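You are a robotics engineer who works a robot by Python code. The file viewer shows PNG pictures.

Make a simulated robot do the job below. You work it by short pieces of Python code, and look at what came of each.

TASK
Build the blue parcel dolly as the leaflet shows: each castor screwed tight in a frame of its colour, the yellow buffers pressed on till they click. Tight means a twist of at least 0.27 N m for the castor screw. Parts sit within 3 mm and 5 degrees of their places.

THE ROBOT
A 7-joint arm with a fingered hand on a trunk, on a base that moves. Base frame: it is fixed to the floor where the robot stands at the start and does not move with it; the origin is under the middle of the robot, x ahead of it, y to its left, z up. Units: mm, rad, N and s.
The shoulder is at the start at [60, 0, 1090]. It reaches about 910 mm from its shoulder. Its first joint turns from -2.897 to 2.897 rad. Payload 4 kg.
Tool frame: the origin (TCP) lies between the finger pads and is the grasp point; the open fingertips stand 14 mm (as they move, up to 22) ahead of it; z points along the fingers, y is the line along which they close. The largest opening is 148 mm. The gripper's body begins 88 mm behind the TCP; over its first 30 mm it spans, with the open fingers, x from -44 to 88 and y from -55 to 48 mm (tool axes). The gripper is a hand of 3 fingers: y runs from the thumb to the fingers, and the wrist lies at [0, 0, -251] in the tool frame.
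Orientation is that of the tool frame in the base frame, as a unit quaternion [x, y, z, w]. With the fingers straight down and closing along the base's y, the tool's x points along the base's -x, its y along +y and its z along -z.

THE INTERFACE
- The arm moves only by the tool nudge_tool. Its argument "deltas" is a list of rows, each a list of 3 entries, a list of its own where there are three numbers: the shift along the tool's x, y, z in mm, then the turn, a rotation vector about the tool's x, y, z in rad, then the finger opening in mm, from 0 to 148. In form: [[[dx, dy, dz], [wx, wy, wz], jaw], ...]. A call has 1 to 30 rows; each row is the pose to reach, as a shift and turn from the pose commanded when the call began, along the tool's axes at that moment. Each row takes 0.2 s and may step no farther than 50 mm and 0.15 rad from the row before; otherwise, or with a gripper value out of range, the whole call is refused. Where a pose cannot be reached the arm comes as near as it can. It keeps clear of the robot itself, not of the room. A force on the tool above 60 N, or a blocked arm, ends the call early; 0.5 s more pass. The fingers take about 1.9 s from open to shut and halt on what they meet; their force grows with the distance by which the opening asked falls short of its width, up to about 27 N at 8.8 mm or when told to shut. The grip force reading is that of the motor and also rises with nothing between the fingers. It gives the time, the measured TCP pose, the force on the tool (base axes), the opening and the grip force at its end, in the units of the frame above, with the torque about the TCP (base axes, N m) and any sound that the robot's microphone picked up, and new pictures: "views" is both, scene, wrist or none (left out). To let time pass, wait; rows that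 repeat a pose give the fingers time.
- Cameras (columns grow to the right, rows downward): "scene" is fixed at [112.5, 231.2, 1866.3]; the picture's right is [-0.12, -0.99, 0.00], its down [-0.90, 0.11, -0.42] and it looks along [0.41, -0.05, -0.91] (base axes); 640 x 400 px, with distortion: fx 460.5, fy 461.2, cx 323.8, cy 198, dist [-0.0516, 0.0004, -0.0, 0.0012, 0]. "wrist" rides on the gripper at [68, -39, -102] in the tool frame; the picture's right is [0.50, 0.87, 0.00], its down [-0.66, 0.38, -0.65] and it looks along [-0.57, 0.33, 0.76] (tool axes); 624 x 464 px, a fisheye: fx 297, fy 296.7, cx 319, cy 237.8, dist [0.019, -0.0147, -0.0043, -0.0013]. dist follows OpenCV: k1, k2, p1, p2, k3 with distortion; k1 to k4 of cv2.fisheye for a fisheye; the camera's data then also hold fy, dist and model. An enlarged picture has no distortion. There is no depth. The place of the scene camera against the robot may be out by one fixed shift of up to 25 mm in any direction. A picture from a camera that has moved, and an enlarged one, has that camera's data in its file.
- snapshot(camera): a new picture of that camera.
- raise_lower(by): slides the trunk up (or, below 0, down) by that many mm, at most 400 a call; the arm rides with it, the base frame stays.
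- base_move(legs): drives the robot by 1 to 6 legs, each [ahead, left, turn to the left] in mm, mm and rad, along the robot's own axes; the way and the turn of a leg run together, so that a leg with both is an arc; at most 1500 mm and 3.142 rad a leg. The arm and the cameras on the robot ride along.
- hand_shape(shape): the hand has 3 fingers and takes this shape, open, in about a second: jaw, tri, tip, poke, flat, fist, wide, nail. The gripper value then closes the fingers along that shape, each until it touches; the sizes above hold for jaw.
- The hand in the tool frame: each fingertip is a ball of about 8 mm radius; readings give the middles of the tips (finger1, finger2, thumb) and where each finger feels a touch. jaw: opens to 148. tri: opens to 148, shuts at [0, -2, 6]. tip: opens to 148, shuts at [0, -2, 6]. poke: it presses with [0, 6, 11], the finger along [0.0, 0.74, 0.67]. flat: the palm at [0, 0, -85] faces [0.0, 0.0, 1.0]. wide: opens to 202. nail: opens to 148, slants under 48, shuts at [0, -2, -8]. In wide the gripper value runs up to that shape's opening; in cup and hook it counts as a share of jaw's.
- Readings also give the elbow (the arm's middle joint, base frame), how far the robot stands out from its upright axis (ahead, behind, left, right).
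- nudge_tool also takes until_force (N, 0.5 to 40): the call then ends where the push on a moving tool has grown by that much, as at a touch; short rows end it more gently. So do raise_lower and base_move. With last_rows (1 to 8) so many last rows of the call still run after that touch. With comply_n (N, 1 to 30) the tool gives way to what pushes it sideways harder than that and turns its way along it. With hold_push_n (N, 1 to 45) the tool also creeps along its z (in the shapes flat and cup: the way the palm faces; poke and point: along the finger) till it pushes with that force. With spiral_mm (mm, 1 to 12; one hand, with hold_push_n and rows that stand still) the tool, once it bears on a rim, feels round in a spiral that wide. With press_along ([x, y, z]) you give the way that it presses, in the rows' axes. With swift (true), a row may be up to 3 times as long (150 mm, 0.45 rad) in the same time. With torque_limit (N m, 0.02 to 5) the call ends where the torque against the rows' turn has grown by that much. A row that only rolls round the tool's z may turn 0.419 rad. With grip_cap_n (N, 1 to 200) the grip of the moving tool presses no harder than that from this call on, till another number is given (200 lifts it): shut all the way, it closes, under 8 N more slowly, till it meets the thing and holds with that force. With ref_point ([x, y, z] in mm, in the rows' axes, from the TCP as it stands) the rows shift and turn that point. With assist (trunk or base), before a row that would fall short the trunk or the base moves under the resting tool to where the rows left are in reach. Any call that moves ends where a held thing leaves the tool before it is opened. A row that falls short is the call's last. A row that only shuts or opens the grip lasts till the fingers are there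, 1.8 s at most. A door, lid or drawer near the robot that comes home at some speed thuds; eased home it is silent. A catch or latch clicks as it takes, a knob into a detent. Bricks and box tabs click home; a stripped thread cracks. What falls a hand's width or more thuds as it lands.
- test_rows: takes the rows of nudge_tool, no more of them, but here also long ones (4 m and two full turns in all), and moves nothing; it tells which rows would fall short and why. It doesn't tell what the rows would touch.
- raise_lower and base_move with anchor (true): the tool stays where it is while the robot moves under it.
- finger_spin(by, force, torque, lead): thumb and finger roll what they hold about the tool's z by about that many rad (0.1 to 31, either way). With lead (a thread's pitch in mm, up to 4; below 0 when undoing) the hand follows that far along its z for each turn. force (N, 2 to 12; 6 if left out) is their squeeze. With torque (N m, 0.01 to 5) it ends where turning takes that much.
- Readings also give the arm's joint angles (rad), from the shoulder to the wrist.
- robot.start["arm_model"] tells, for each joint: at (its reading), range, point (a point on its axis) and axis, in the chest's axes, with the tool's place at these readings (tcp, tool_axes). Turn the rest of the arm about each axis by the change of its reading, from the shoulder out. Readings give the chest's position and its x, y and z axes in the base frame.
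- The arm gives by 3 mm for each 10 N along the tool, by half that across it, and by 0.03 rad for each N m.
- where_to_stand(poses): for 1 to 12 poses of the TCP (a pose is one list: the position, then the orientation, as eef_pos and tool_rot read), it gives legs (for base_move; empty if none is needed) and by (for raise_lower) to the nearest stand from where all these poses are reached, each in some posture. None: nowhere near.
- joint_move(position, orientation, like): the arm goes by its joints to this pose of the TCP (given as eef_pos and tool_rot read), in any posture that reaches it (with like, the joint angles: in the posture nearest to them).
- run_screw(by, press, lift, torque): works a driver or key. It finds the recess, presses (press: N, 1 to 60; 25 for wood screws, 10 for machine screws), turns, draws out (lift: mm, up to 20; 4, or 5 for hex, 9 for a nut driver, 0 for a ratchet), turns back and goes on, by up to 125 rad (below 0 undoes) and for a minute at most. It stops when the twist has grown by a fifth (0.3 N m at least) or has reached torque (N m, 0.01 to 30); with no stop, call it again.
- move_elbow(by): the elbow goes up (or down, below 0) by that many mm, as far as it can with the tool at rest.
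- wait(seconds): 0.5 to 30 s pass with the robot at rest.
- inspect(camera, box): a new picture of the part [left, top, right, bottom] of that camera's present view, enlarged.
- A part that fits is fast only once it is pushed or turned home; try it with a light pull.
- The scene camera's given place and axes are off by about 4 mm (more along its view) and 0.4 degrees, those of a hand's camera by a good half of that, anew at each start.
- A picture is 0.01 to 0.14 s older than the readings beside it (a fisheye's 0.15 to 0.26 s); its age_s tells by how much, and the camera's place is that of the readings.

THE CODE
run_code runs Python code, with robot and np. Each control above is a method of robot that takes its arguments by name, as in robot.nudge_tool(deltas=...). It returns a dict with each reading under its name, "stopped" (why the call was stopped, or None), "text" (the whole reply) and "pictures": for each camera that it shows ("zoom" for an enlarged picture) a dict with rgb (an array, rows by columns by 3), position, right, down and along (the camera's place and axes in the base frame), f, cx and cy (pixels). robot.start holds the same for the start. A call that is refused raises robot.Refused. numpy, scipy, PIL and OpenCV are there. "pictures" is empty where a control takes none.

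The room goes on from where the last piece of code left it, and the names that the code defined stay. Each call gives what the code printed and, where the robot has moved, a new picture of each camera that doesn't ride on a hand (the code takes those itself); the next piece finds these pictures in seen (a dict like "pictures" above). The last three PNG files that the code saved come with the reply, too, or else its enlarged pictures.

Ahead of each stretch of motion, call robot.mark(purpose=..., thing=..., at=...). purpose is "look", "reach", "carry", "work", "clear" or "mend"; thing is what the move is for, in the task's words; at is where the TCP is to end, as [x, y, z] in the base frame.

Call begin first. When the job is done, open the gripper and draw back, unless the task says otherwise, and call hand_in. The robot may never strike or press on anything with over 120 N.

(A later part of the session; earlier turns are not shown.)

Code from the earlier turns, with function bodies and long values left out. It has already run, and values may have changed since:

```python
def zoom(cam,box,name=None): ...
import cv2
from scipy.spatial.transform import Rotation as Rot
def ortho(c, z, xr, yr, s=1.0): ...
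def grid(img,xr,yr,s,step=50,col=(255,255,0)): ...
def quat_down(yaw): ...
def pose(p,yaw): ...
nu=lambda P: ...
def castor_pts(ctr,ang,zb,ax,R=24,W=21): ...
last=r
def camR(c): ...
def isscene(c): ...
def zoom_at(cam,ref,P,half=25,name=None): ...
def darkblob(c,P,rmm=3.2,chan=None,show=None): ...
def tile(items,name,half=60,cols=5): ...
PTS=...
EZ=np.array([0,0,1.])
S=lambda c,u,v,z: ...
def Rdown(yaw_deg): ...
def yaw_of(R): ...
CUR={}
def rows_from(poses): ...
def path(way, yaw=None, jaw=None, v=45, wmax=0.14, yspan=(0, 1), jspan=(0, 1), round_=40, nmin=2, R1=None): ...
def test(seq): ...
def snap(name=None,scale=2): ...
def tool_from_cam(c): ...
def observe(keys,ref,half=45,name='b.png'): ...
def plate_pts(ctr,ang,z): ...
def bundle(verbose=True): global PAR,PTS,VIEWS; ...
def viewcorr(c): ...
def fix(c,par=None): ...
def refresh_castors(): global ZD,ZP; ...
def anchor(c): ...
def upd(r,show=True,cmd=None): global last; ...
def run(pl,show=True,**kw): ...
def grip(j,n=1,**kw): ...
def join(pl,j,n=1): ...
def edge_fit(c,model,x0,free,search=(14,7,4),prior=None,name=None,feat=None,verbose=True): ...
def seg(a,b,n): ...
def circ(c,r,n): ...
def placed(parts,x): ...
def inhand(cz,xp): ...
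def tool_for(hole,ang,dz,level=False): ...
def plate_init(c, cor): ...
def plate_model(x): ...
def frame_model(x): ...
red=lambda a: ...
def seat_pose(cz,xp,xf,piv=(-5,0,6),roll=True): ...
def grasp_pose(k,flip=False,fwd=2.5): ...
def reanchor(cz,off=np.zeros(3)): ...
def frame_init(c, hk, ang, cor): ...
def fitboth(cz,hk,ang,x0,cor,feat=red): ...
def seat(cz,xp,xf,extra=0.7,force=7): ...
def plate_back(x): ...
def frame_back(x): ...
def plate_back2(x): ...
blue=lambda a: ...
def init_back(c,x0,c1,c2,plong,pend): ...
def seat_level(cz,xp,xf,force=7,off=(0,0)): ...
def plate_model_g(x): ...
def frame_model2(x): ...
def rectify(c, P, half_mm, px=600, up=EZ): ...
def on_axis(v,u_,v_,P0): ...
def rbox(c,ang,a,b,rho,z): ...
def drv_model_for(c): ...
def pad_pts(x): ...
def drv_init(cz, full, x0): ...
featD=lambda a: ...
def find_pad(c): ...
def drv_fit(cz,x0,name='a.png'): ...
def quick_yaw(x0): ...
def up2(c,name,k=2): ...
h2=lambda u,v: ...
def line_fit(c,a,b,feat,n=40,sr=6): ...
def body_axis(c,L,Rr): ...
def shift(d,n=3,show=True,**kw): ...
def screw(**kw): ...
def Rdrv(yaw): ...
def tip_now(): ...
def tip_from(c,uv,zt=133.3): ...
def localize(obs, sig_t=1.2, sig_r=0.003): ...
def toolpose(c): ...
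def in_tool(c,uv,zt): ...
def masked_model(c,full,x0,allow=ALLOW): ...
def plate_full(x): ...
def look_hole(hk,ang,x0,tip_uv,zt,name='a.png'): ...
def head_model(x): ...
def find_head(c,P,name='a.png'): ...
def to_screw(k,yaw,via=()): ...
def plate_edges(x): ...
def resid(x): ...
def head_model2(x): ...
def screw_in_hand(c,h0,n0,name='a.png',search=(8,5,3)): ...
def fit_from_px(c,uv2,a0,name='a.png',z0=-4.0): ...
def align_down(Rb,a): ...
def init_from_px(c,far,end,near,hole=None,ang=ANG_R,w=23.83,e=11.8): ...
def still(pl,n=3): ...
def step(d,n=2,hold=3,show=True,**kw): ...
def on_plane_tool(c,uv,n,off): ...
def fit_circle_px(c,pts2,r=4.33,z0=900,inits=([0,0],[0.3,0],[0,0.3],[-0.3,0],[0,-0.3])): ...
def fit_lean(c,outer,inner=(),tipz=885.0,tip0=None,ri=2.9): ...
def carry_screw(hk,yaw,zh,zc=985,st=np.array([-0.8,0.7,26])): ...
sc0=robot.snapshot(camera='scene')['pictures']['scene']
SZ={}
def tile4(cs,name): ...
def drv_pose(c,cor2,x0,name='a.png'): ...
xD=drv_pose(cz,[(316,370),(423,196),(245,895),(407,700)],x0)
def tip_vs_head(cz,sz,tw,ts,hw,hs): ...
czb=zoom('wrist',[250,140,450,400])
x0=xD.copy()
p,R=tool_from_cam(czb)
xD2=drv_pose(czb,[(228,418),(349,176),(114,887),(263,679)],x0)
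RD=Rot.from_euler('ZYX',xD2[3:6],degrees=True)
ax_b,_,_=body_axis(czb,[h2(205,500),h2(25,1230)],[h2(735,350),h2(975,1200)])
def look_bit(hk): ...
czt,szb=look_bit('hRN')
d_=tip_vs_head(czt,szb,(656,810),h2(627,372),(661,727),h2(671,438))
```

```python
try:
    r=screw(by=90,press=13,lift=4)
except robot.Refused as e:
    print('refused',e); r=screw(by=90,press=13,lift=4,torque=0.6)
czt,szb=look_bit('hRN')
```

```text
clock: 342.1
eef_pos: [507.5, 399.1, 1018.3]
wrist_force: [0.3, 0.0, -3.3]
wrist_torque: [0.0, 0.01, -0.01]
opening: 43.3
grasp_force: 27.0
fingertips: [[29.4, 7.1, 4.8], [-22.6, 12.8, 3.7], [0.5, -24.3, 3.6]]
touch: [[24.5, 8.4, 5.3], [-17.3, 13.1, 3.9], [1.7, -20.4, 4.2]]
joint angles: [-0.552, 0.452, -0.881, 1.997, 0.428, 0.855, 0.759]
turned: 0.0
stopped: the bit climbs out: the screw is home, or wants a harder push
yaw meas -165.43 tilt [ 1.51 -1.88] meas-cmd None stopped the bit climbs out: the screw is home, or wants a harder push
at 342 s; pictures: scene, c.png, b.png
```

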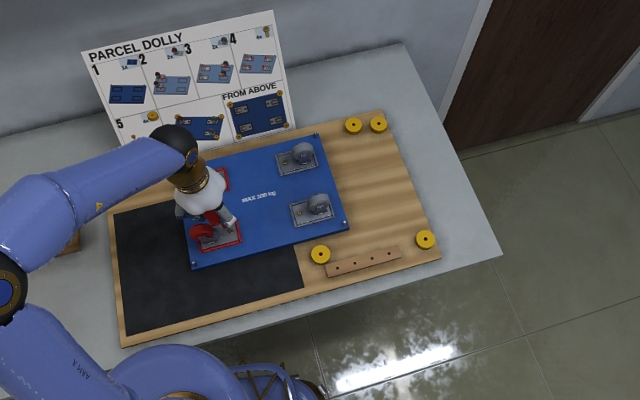

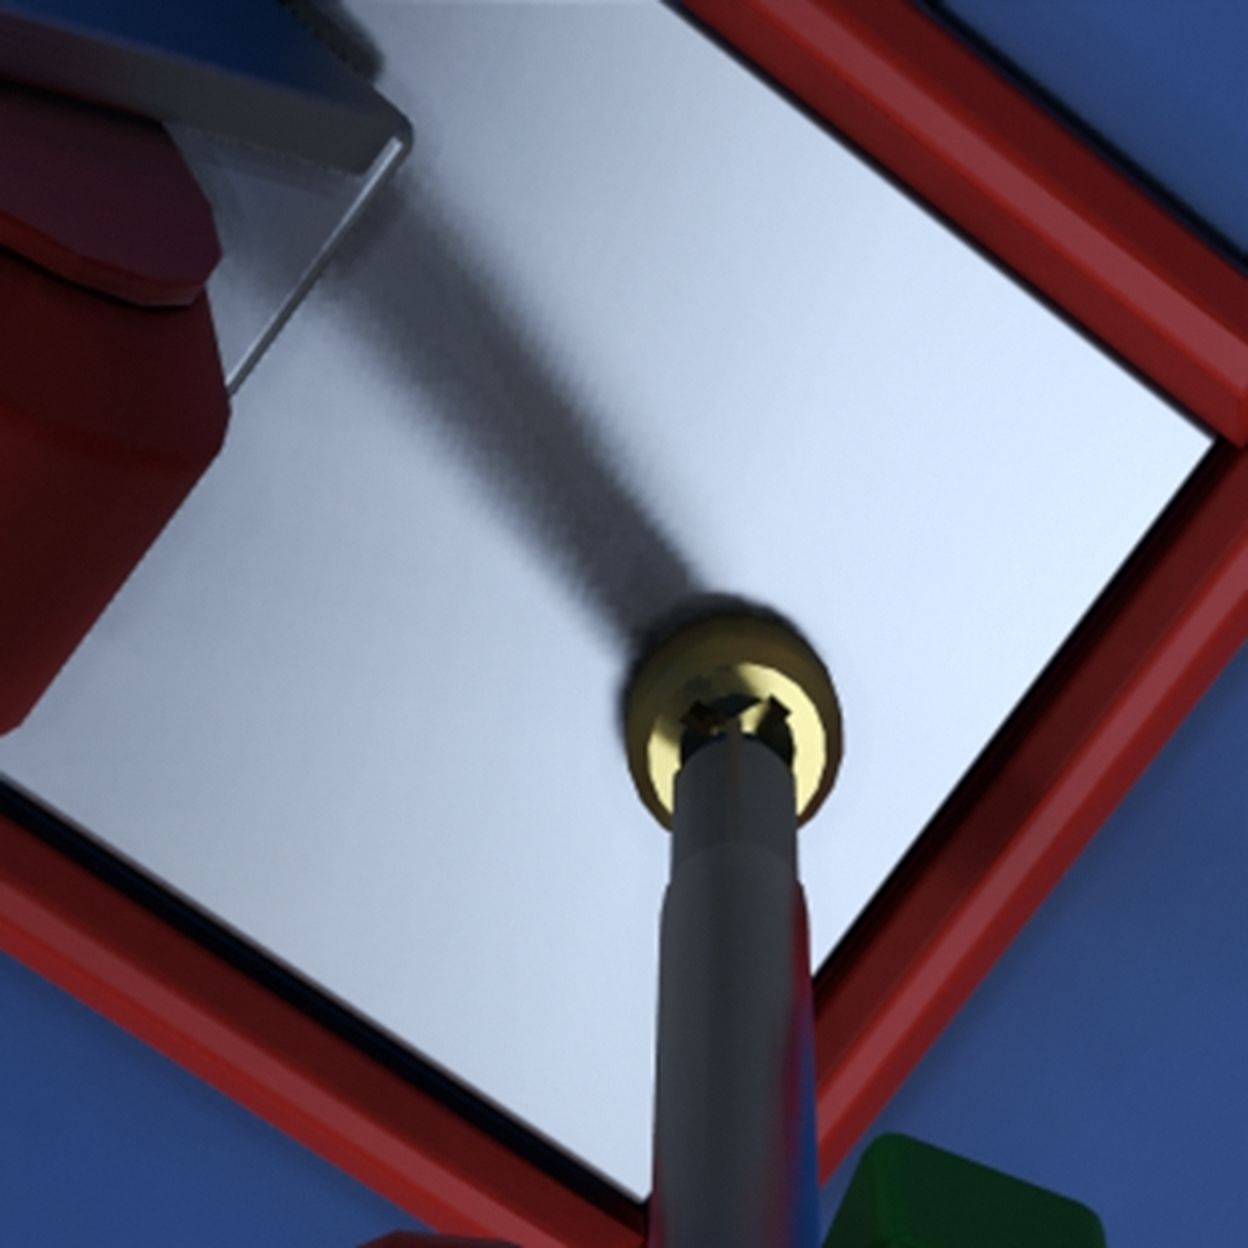

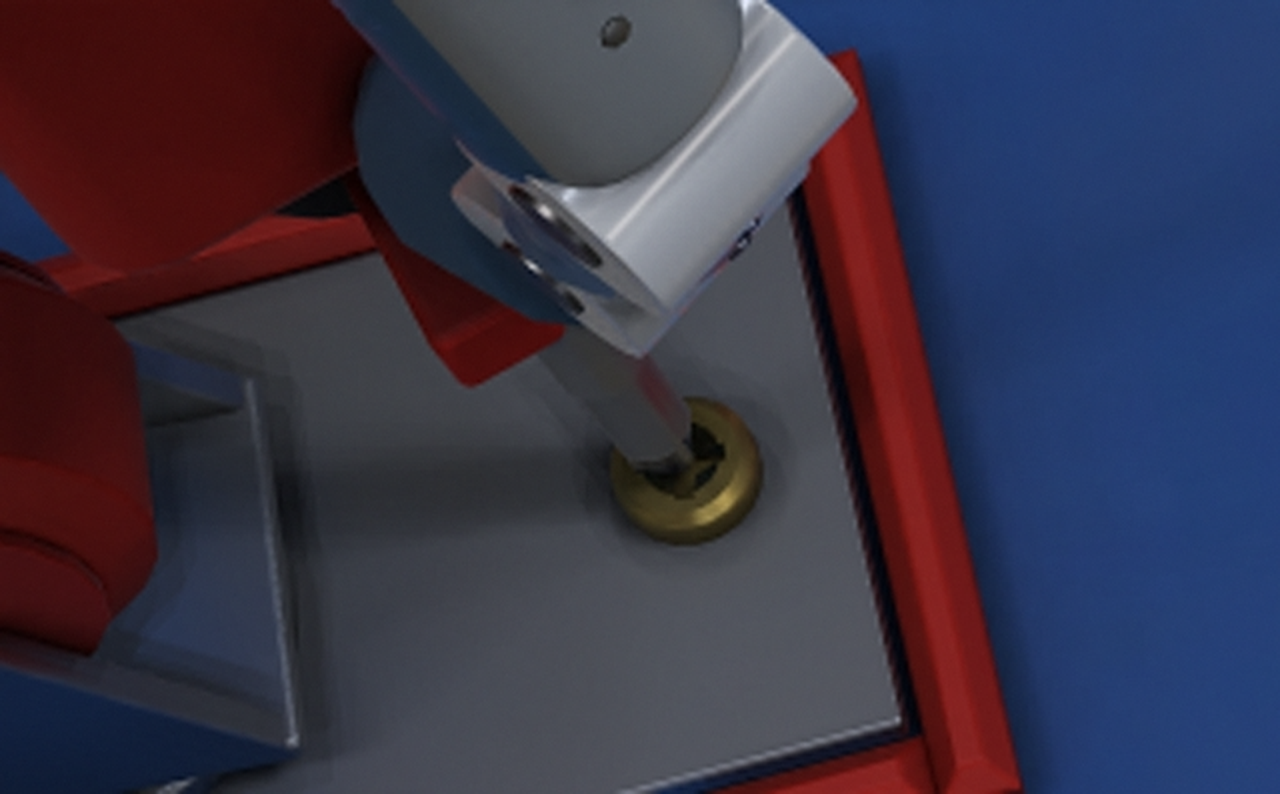

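```python
print(last['text']); print({k:v for k,v in last.items() if k not in('text','pictures')}.keys())
d_=tip_vs_head(czt,szb,(735,795),h2(650,424),(735,750),h2(682,459))
czb=zoom('wrist',[250,140,450,400]); up2(czb,'a.png')
czh=zoom('wrist',[318,116,334,132]); up2(czh,'b.png')
```

```text
clock: 342.1
eef_pos: [507.5, 399.1, 1018.3]
tool_rot: [0.992, 0.127, 0.011, 0.018]
wrist_force: [0.3, 0.0, -3.3]
wrist_torque: [0.0, 0.01, -0.01]
opening: 43.3
grasp_force: 27.0
shape: jaw
fingertips: [[29.4, 7.1, 4.8], [-22.6, 12.8, 3.7], [0.5, -24.3, 3.6]]
touch: [[24.5, 8.4, 5.3], [-17.3, 13.1, 3.9], [1.7, -20.4, 4.2]]
joint angles: [-0.552, 0.452, -0.881, 1.997, 0.428, 0.855, 0.759]
elbow: [265.4, 541.4, 1444.6]
trunk travel left (down, up): [-587.0, 3.0]
robot x, y, heading: [43.2, 477.7, 0.002]
stands out: [542.0, 308.0, 327.0, 288.0]
chest position: [44.7, 477.5, 1151.7]
chest axes: [[1.0, 0.0001, -0.0002], [-0.0001, 1.0, 0.0], [0.0002, 0.0, 1.0]]
turned: 0.0
stopped: the bit climbs out: the screw is home, or wants a harder push
dict_keys(['stopped', 'clock', 'eef_pos', 'tool_rot', 'wrist_force', 'wrist_torque', 'opening', 'grasp_force', 'shape', 'fingertips', 'touch', 'joint angles', 'elbow', 'trunk travel left (down, up)', 'robot x, y, heading', 'stands out', 'chest position', 'chest axes', 'turned'])
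tip [514.18 391.01 893.81] [0.5, 0.5] tool [  1.24   4.08 124.17] head [514.17 390.14 886.11] [0.4, 0.4] head-tip [-0.01 -0.87 -7.7 ]
at 342 s; pictures: a.png, b.png
```

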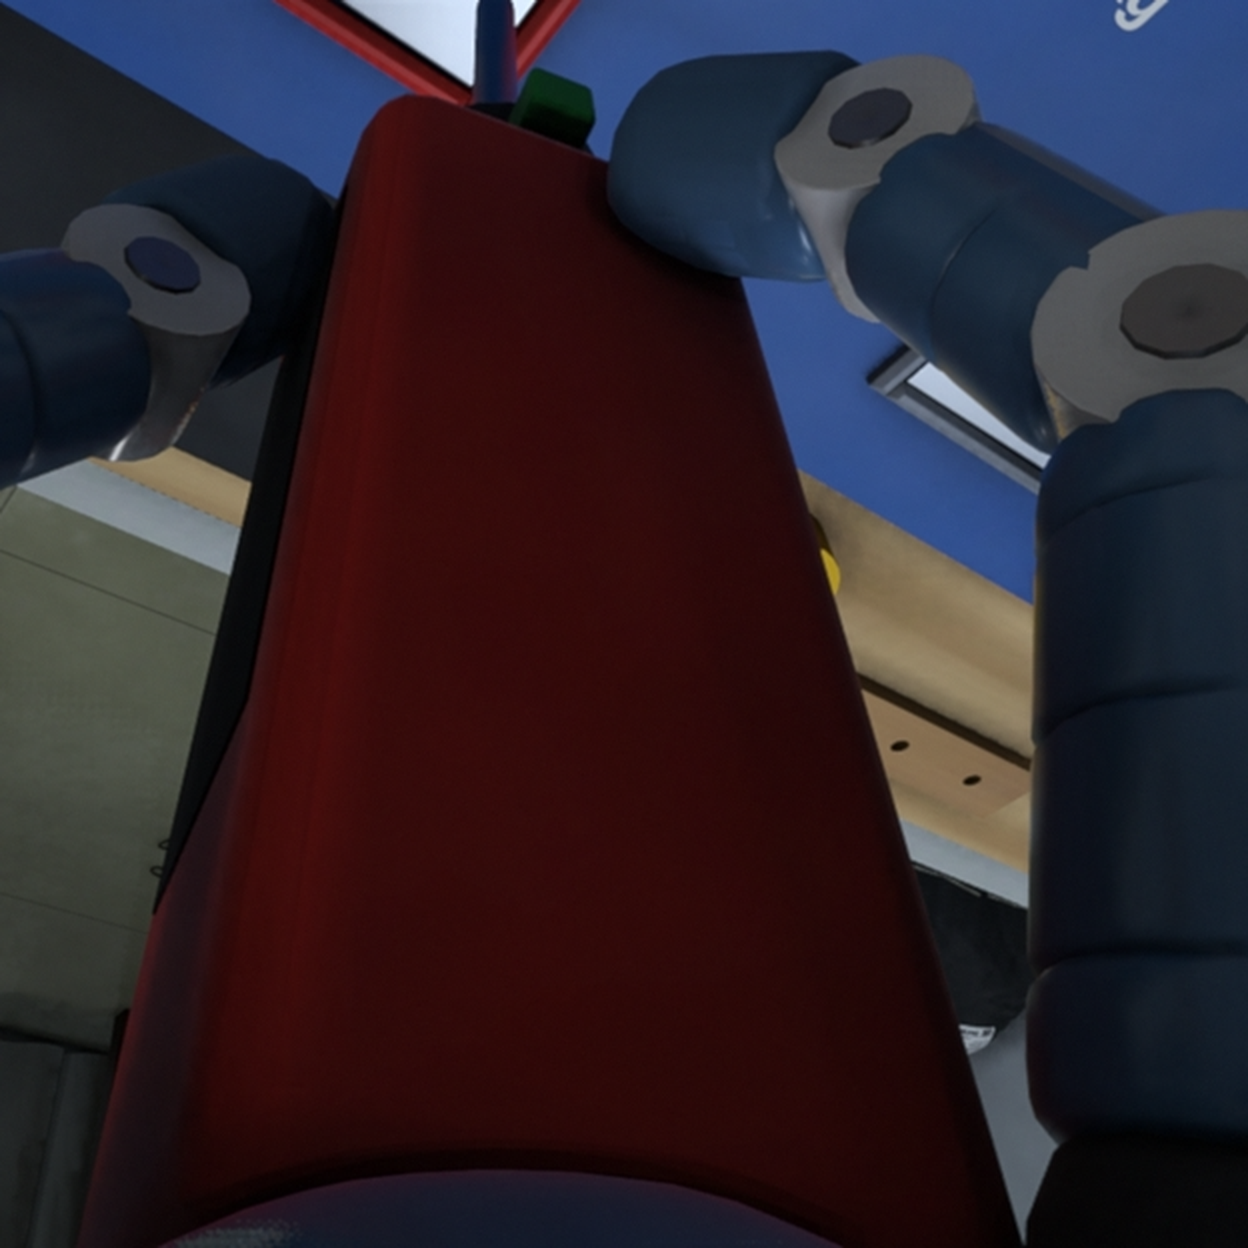

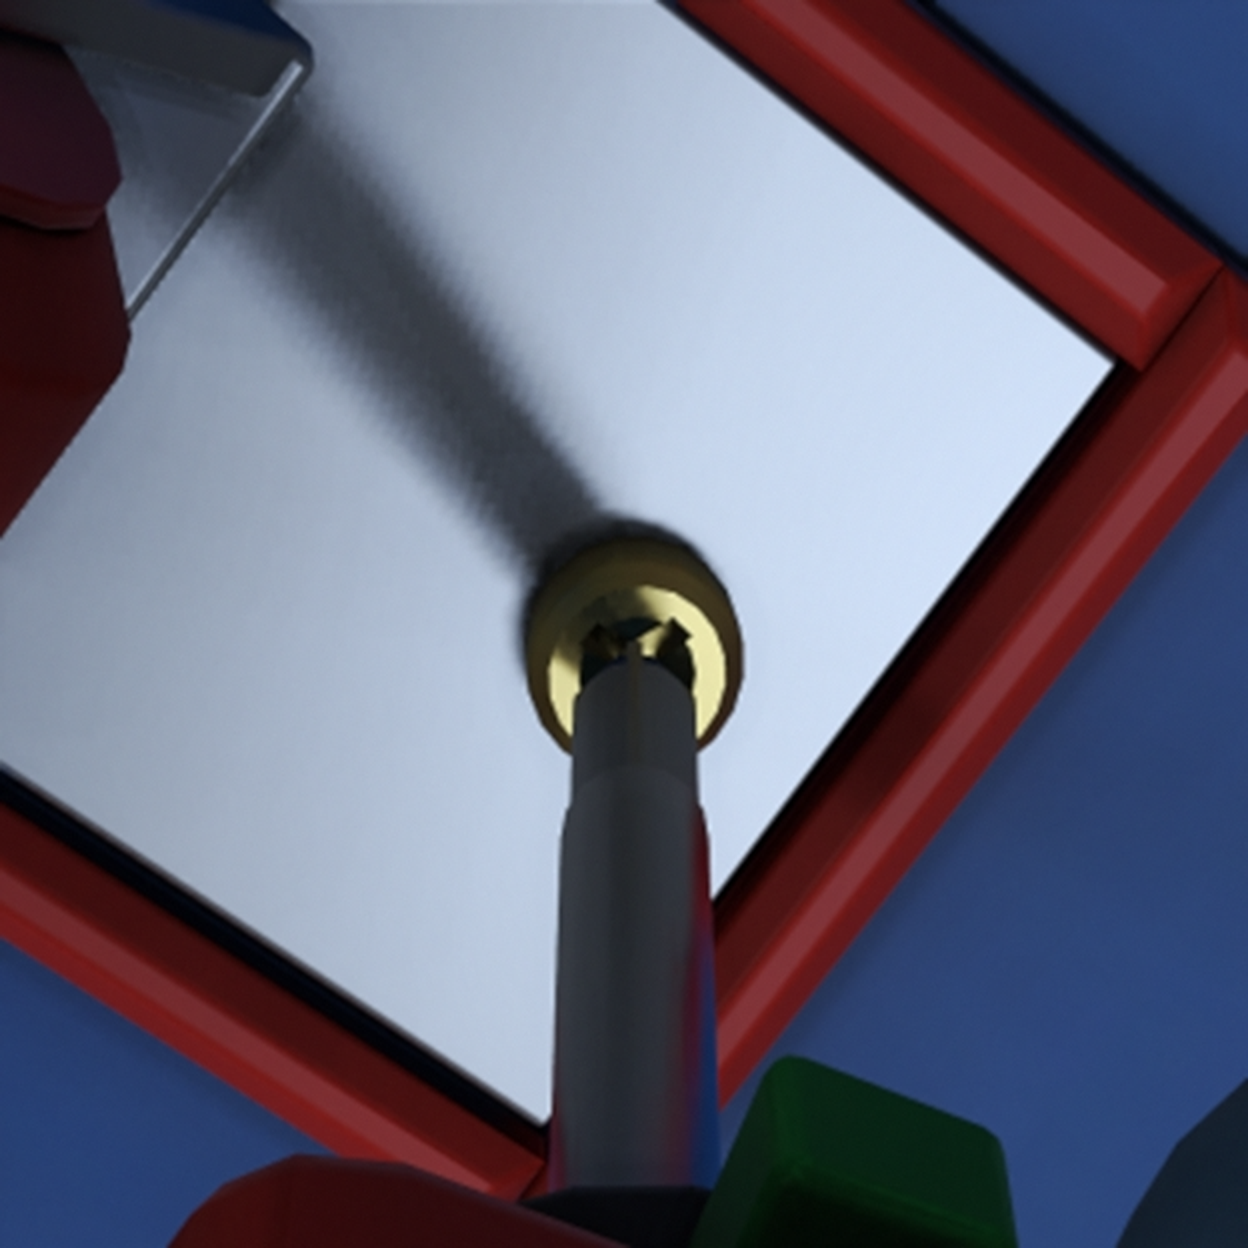

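```python
p,R=tool_from_cam(czb)
ax_b,nL,nR=body_axis(czb,[h2(245,480),h2(82,1230)],[h2(752,310),h2(1012,1210)]); print('axis base',ax_b,'tool',R.inv().apply(ax_b))
# body centre line: middle plane of the two silhouettes and the shaft end
SE=np.array([1.24,4.08,124.17]); 
for z_ in (5,-60):
    q=p+R.apply(SE)+ax_b*(z_-124.17); o=np.array(fix(czb)['position']); print(z_,R.inv().apply(q-p),(q-o)@nL,(q-o)@nR)
print(CUR)
```

```text
axis base [ 0.02 -0.07 -1.  ] tool [-0.02  0.03  1.  ]
5 [3.05 0.54 5.07] -21.84279478983488 -26.40696471891942
-60 [  4.04  -1.4  -59.9 ] -21.84279478983488 -26.406964718919394
{'p': array([ 507.5,  399.1, 1018.3]), 'R': Rotation.from_matrix(array([[ 0.97,  0.25,  0.03],
                            [ 0.25, -0.97, -0.03],
                            [ 0.02,  0.04, -1.  ]])), 'yaw': np.float64(-165.42790894738187), 'jaw': np.float64(0.0), 'yawcmd': np.float64(-166.0), 'pm': array([ 507.5,  399.1, 1018.3])}
at 342 s; pictures: none, as the robot has not moved
```

```python
AXT=np.array([-0.014,0.034,1.0]); AXT/=np.linalg.norm(AXT)
TIP=SE+AXT*7
def about_tip(tip1,yaw1,n,hold=2,lift=0):
    R0=CUR['R']; t0=CUR['p']+R0.apply(TIP); R1=Rdrv(yaw1); w=(R1*R0.inv()).as_rotvec(); poses=[]
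    for i in range(n):
        s=0.5-0.5*np.cos(np.pi*(i+1)/n); Ri=Rot.from_rotvec(w*s)*R0; ti=t0+(tip1-t0)*s+EZ*lift*np.sin(np.pi*s)
        poses.append((ti-Ri.apply(TIP),Ri,0))
    return poses+[poses[-1]]*hold,yaw1,0
t0=CUR['p']+CUR['R'].apply(TIP)
robot.mark(purpose='work',thing='castor screw',at=[float(a) for a in t0-Rdrv(-120.4).apply(TIP)-EZ*4])
pl=about_tip(t0+[-0.15,-0.4,2.5],-120.4,9,hold=3,lift=2)
t=robot.test_rows(deltas=rows_from(pl[0]))['text']; assert t.startswith('every'),t
r=run(pl)
czt,szb=look_bit('hRN')
```

```text
clock: 344.6
eef_pos: [510.8, 388.4, 1022.1]
wrist_force: [0.0, -0.5, -2.6]
mean force: [-0.02, -0.1, -3.18]
wrist_torque: [-0.01, 0.0, -0.01]
opening: 43.3
grasp_force: 27.0
fingertips: [[29.4, 7.1, 4.8], [-22.6, 12.8, 3.7], [0.5, -24.3, 3.6]]
touch: [[25.0, 8.7, 5.1], [-17.2, 13.8, 3.8], [1.3, -19.4, 4.1]]
joint angles: [-0.307, 0.433, -0.658, 1.916, 0.349, 0.93, 0.009]
yaw meas -120.6 tilt [-1.21  1.42] meas-cmd [-0.81  0.54  0.96] stopped None
at 345 s; pictures: scene, c.png, b.png
```

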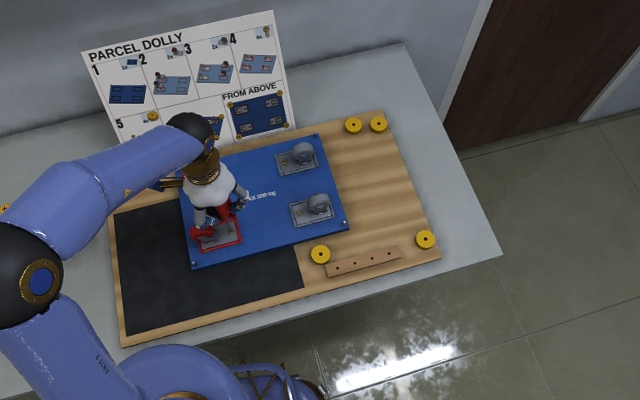

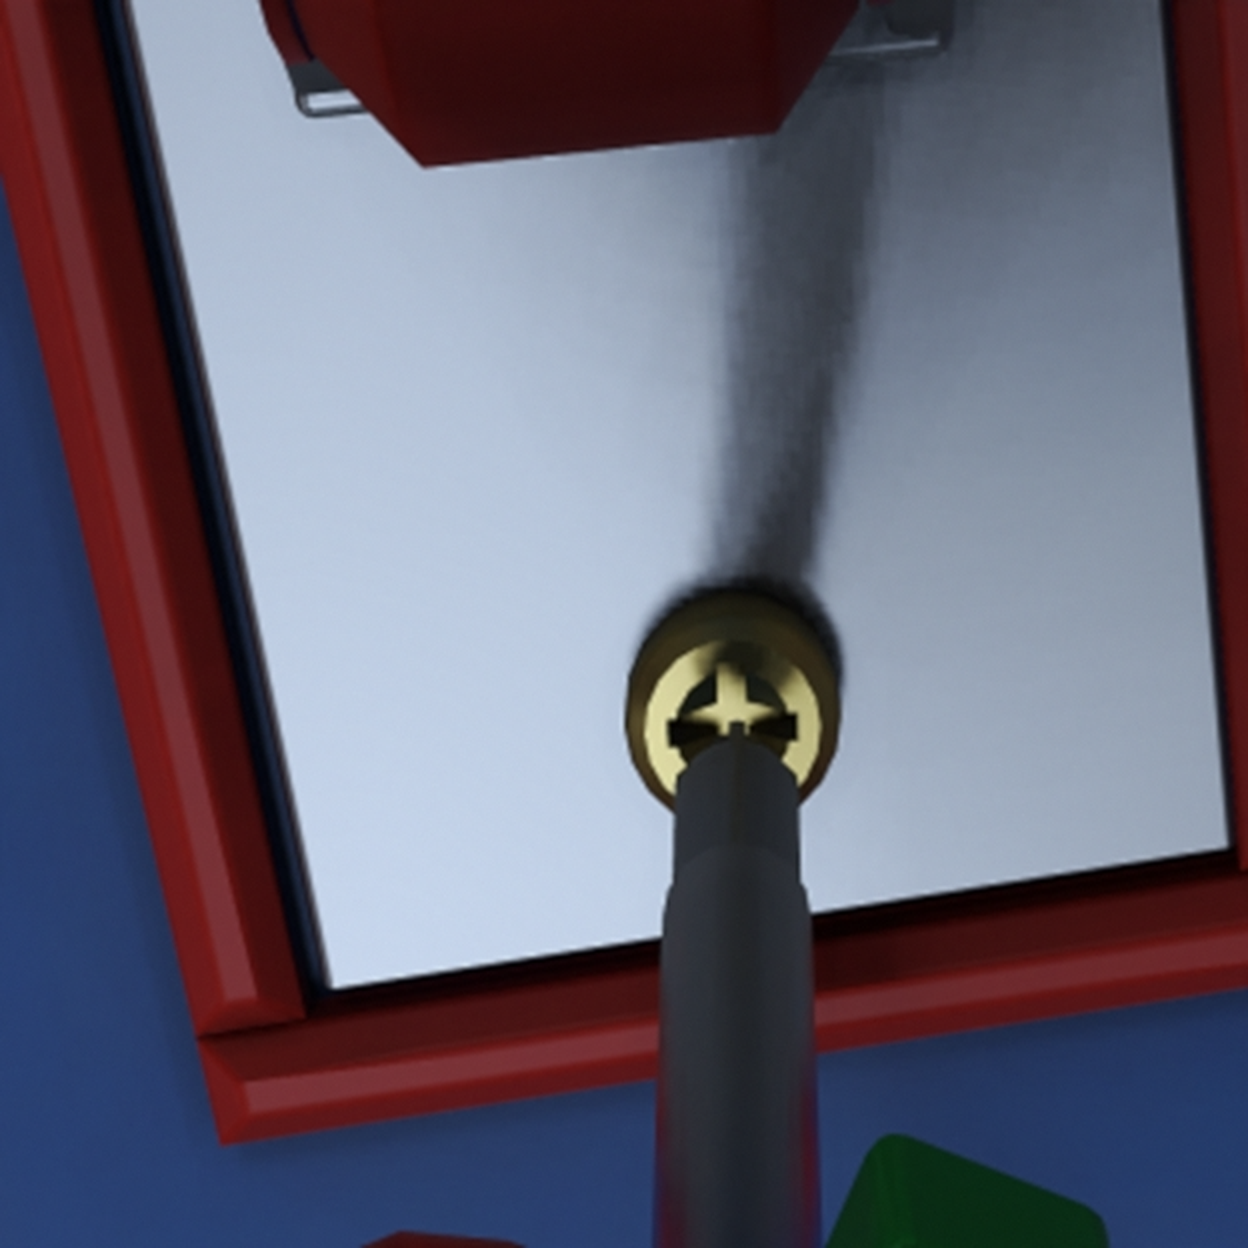

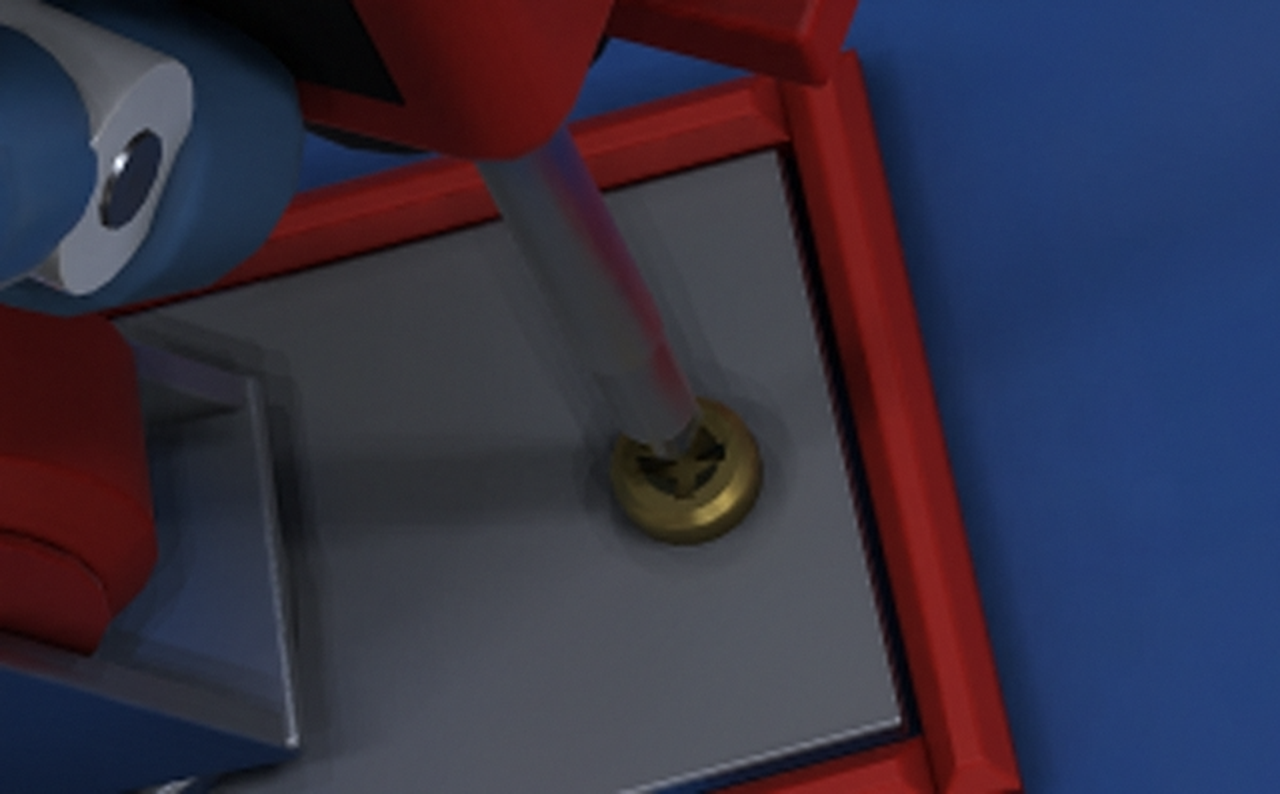

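```python
d_=tip_vs_head(czt,szb,(737,797),h2(655,402),(733,728),h2(682,459))
Rk=CUR['R']; yk=CUR['yaw']
pl=path([CUR['p']+[d_[0]*0.5,d_[1]*0.5,-9]],v=1.6,R1=Rk)
r=run(pl,until_force=3); CUR['R']=Rk
czt,szb=look_bit('hRN')
```

```text
tip [513.63 390.18 898.46] [0.01, 0.01] tool [  1.96   4.29 122.23] head [513.33 390.09 887.81] [0.12, 0.12] head-tip [ -0.31  -0.09 -10.65]
clock: 346.4
eef_pos: [510.6, 389.4, 1017.0]
wrist_force: [-0.6, 0.0, -1.5]
wrist_torque: [0.0, 0.05, 0.02]
opening: 43.3
grasp_force: 27.1
fingertips: [[29.4, 7.1, 4.8], [-22.6, 12.8, 3.7], [0.5, -24.3, 3.6]]
touch: [[23.7, 8.0, 5.5], [-17.0, 12.4, 4.0], [1.1, -19.7, 3.4]]
joint angles: [-0.304, 0.443, -0.653, 1.918, 0.354, 0.922, 0.005]
stopped in row 7: the force on the tool changed by as much as was asked; the commanded pose now lies on the row's line, as far along as the tool got
yaw meas -120.6 tilt [-1.21  1.42] meas-cmd [-0.86  1.59  4.86] stopped stopped in row 7: the force on the tool changed by as much as was asked; the commanded pose now lies on the row's line, as far along as the tool got
at 346 s; pictures: scene, c.png, b.png
```

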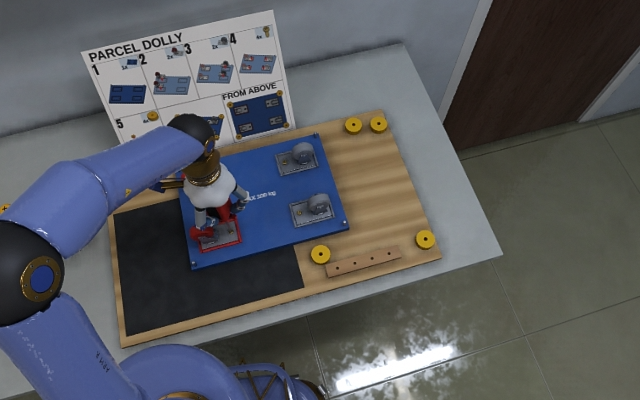

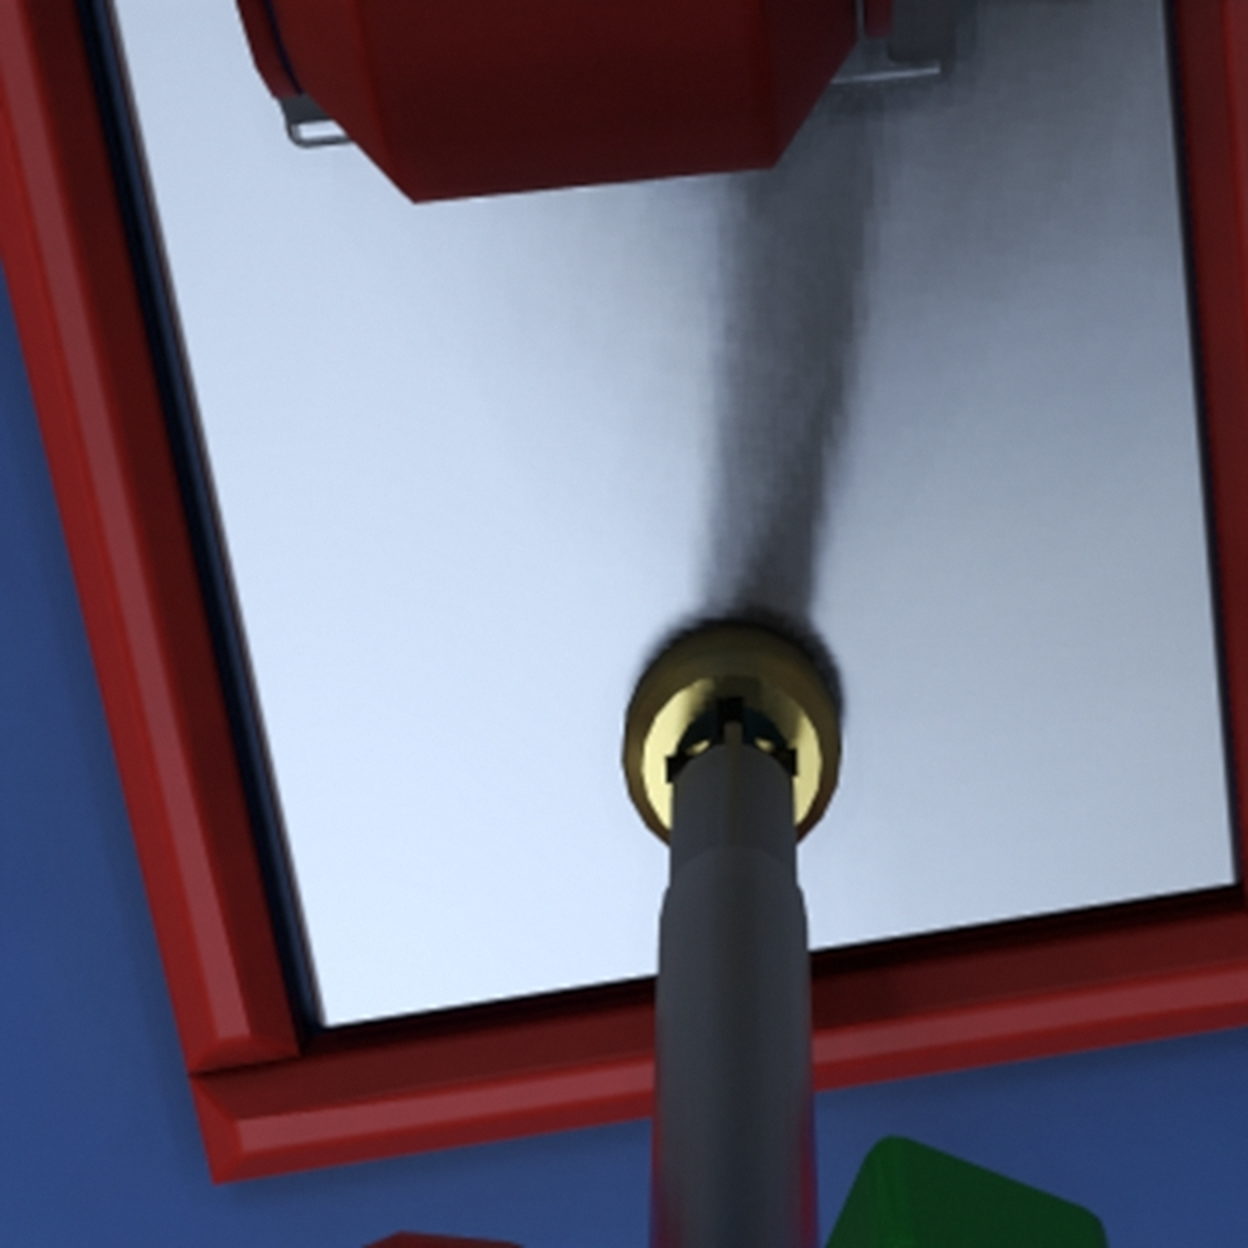

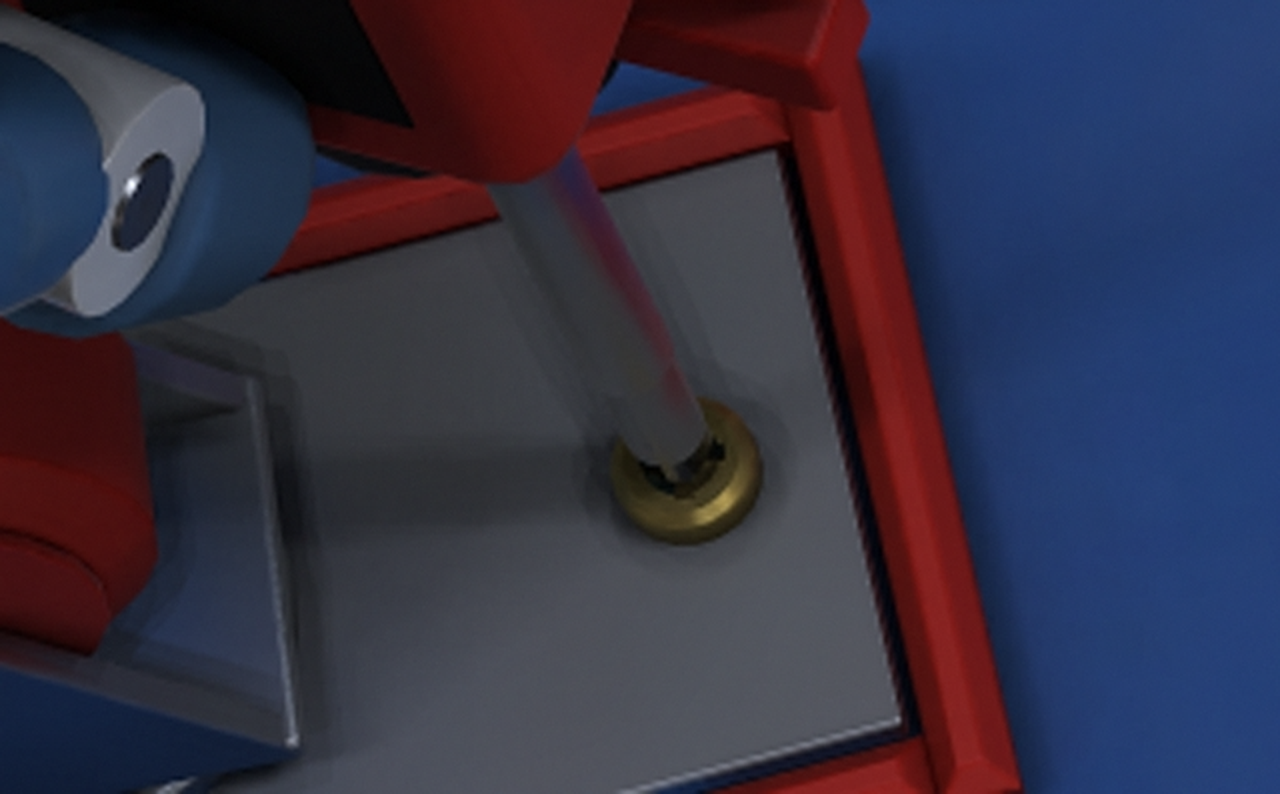

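```python
def brief(r): print({k:r[k] for k in ('clock','eef_pos','wrist_force','wrist_torque','opening','fingertips') if k in r},'\n  ',[l for l in r['text'].split('\n') if l.startswith(('stop','sound','hear','mean','push','went')) or 'sound' in l])
rows=[[[0,0,0],[0,0,0.004*(i+1)],0] for i in range(6)]
r1=robot.nudge_tool(deltas=rows,hold_push_n=22,torque_limit=0.36)
dz=max(2.0,(r1['wrist_force'][2]+3.3)*0.3+1.0)
r2=robot.nudge_tool(deltas=[[[0,0,-dz],[0,0,0],0]]*2)
print(r1['text']); brief(r2); upd(r2,False)
czt,szb=look_bit('hRN')
```

```text
clock: 348.1
eef_pos: [509.9, 388.0, 1017.0]
tool_rot: [0.873, 0.488, -0.002, -0.015]
wrist_force: [-1.5, -0.7, 20.2]
wrist_torque: [-0.02, 0.08, 0.03]
opening: 42.4
grasp_force: 27.1
shape: jaw
fingertips: [[29.7, 6.5, 3.9], [-20.7, 14.1, 4.0], [0.5, -24.3, 3.6]]
touch: [[25.6, 6.7, 3.5], [-16.6, 13.6, 3.7], [0.9, -19.9, 3.5]]
joint angles: [-0.302, 0.443, -0.654, 1.922, 0.358, 0.918, 0.016]
elbow: [271.8, 506.8, 1446.4]
joints allow a turn about the tool's z of: [3.491, -4.189]
trunk travel left (down, up): [-588.0, 2.0]
robot x, y, heading: [43.2, 477.7, 0.002]
stands out: [529.0, 308.0, 327.0, 288.0]
chest position: [43.5, 478.9, 1152.9]
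chest axes: [[1.0, 0.0001, 0.0012], [-0.0001, 1.0, -0.0002], [-0.0012, 0.0002, 1.0]]
{'clock': 348.9, 'eef_pos': [510.1, 387.7, 1016.8], 'wrist_force': [-1.2, -0.1, -1.0], 'wrist_torque': [-0.03, 0.19, 0.08], 'opening': 41.4, 'fingertips': [[30.2, 3.8, 3.8], [-20.8, 14.4, 3.8], [0.3, -22.8, 3.6]]} 
   []
at 349 s; pictures: scene, c.png, b.png
```

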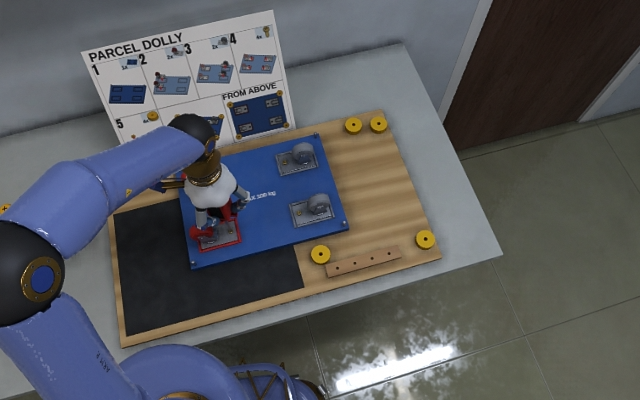

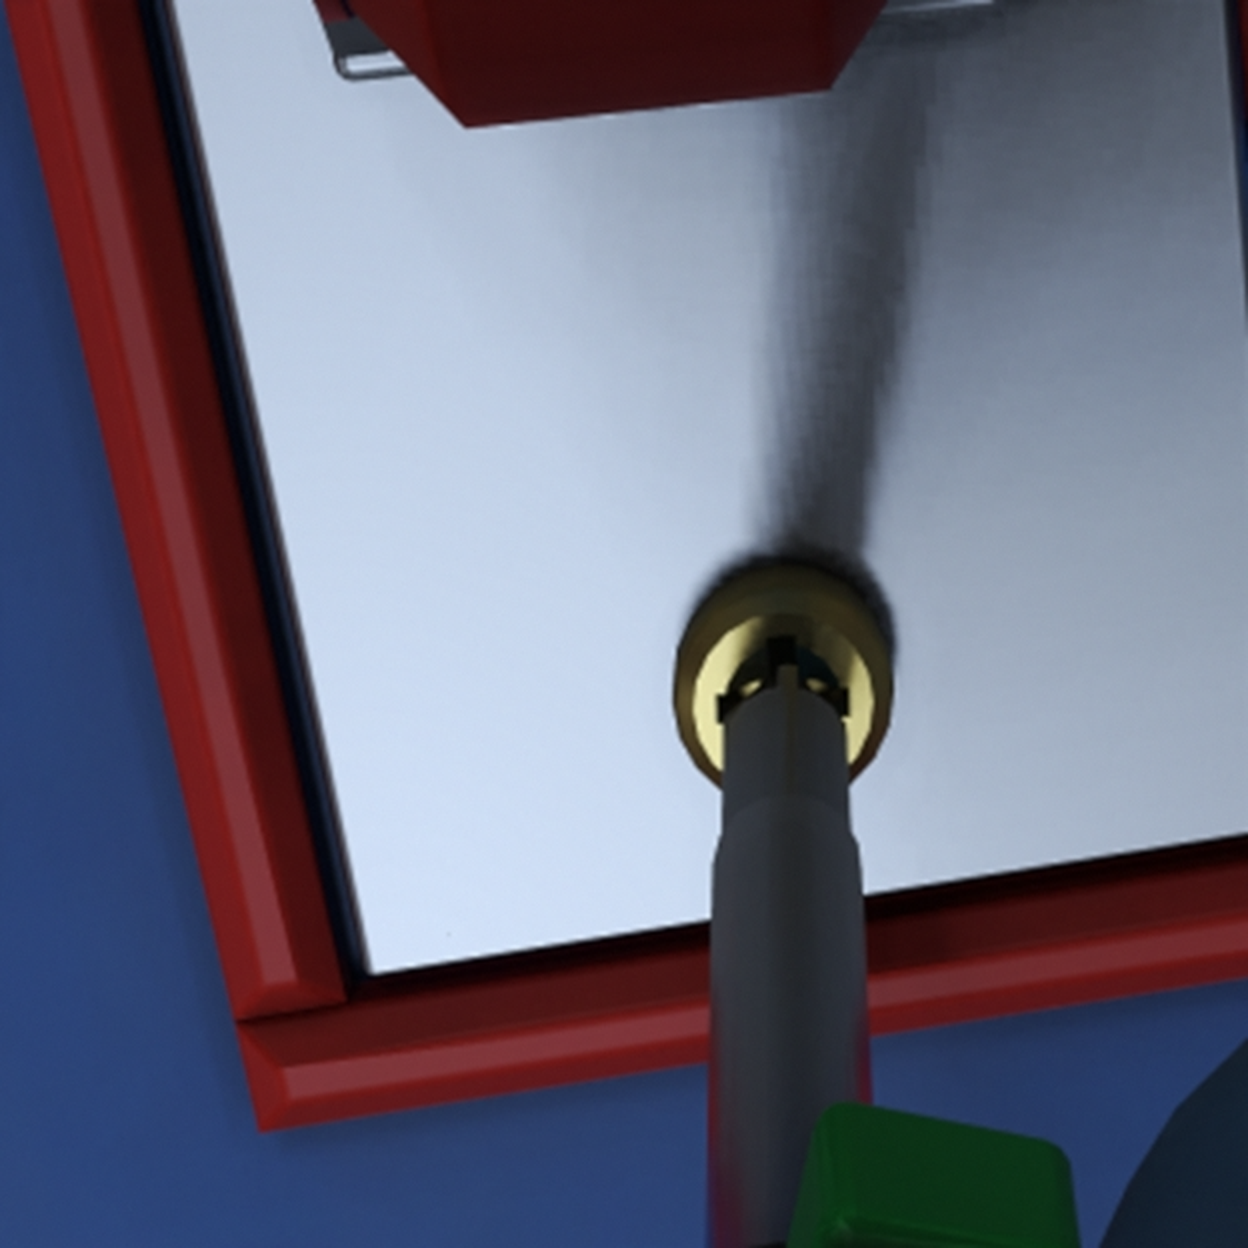

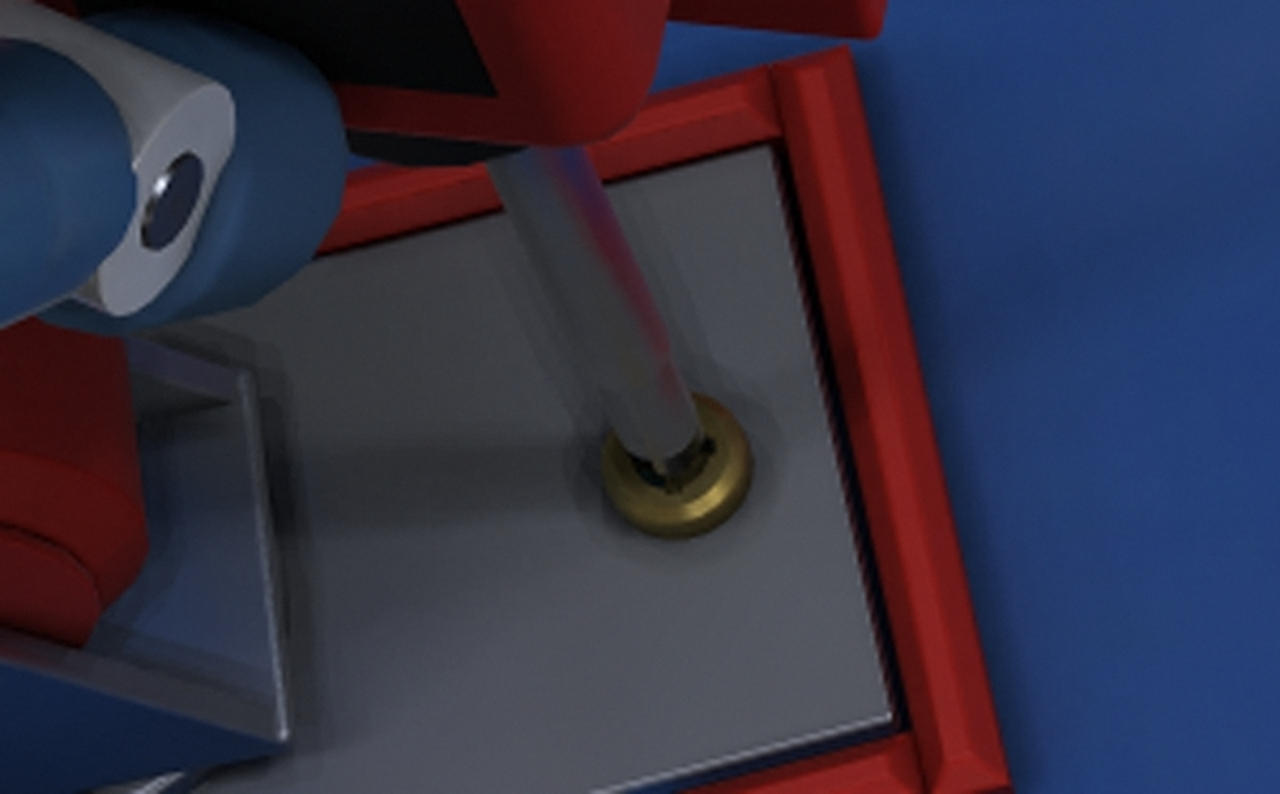

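```python
czb=zoom('wrist',[250,140,450,400]); up2(czb,'a.png')
SZ2={}
for k in ['hRF','hGF','hGN']: SZ2[k]=zoom_at('scene',sc0,np.r_[PTS[k][:2],890],half=12)
for k,P in {'NR':[500.5,136.5,899],'FR':[740,174.5,899],'NL':[446.5,471,899],'FL':[686.5,509.5,899]}.items(): SZ2[k]=zoom_at('scene',sc0,np.array(P)-EZ*6,half=12)
for k in SZ2:
    a_=cv2.cvtColor(SZ[k]['rgb'],cv2.COLOR_RGB2GRAY).astype(np.float32); b_=cv2.cvtColor(SZ2[k]['rgb'],cv2.COLOR_RGB2GRAY).astype(np.float32)
    print(k,np.round(cv2.phaseCorrelate(a_,b_)[0],1),np.abs(a_-b_).mean())
tile4([SZ2[k] for k in ['FL','FR','NL','NR']],'b.png')
```

```text
hRF [-299.5    0. ] 44.90464
hGF [0.6 1.7] 3.0008345
hGN [-0.8  1.8] 6.2145348
NR [0.5 1.2] 3.3460839
FR [1.8 2. ] 1.7162508
NL [-7.1 -5.7] 3.667711
FL [  -0.2 -148.5] 20.754393
at 349 s; pictures: a.png, b.png
```

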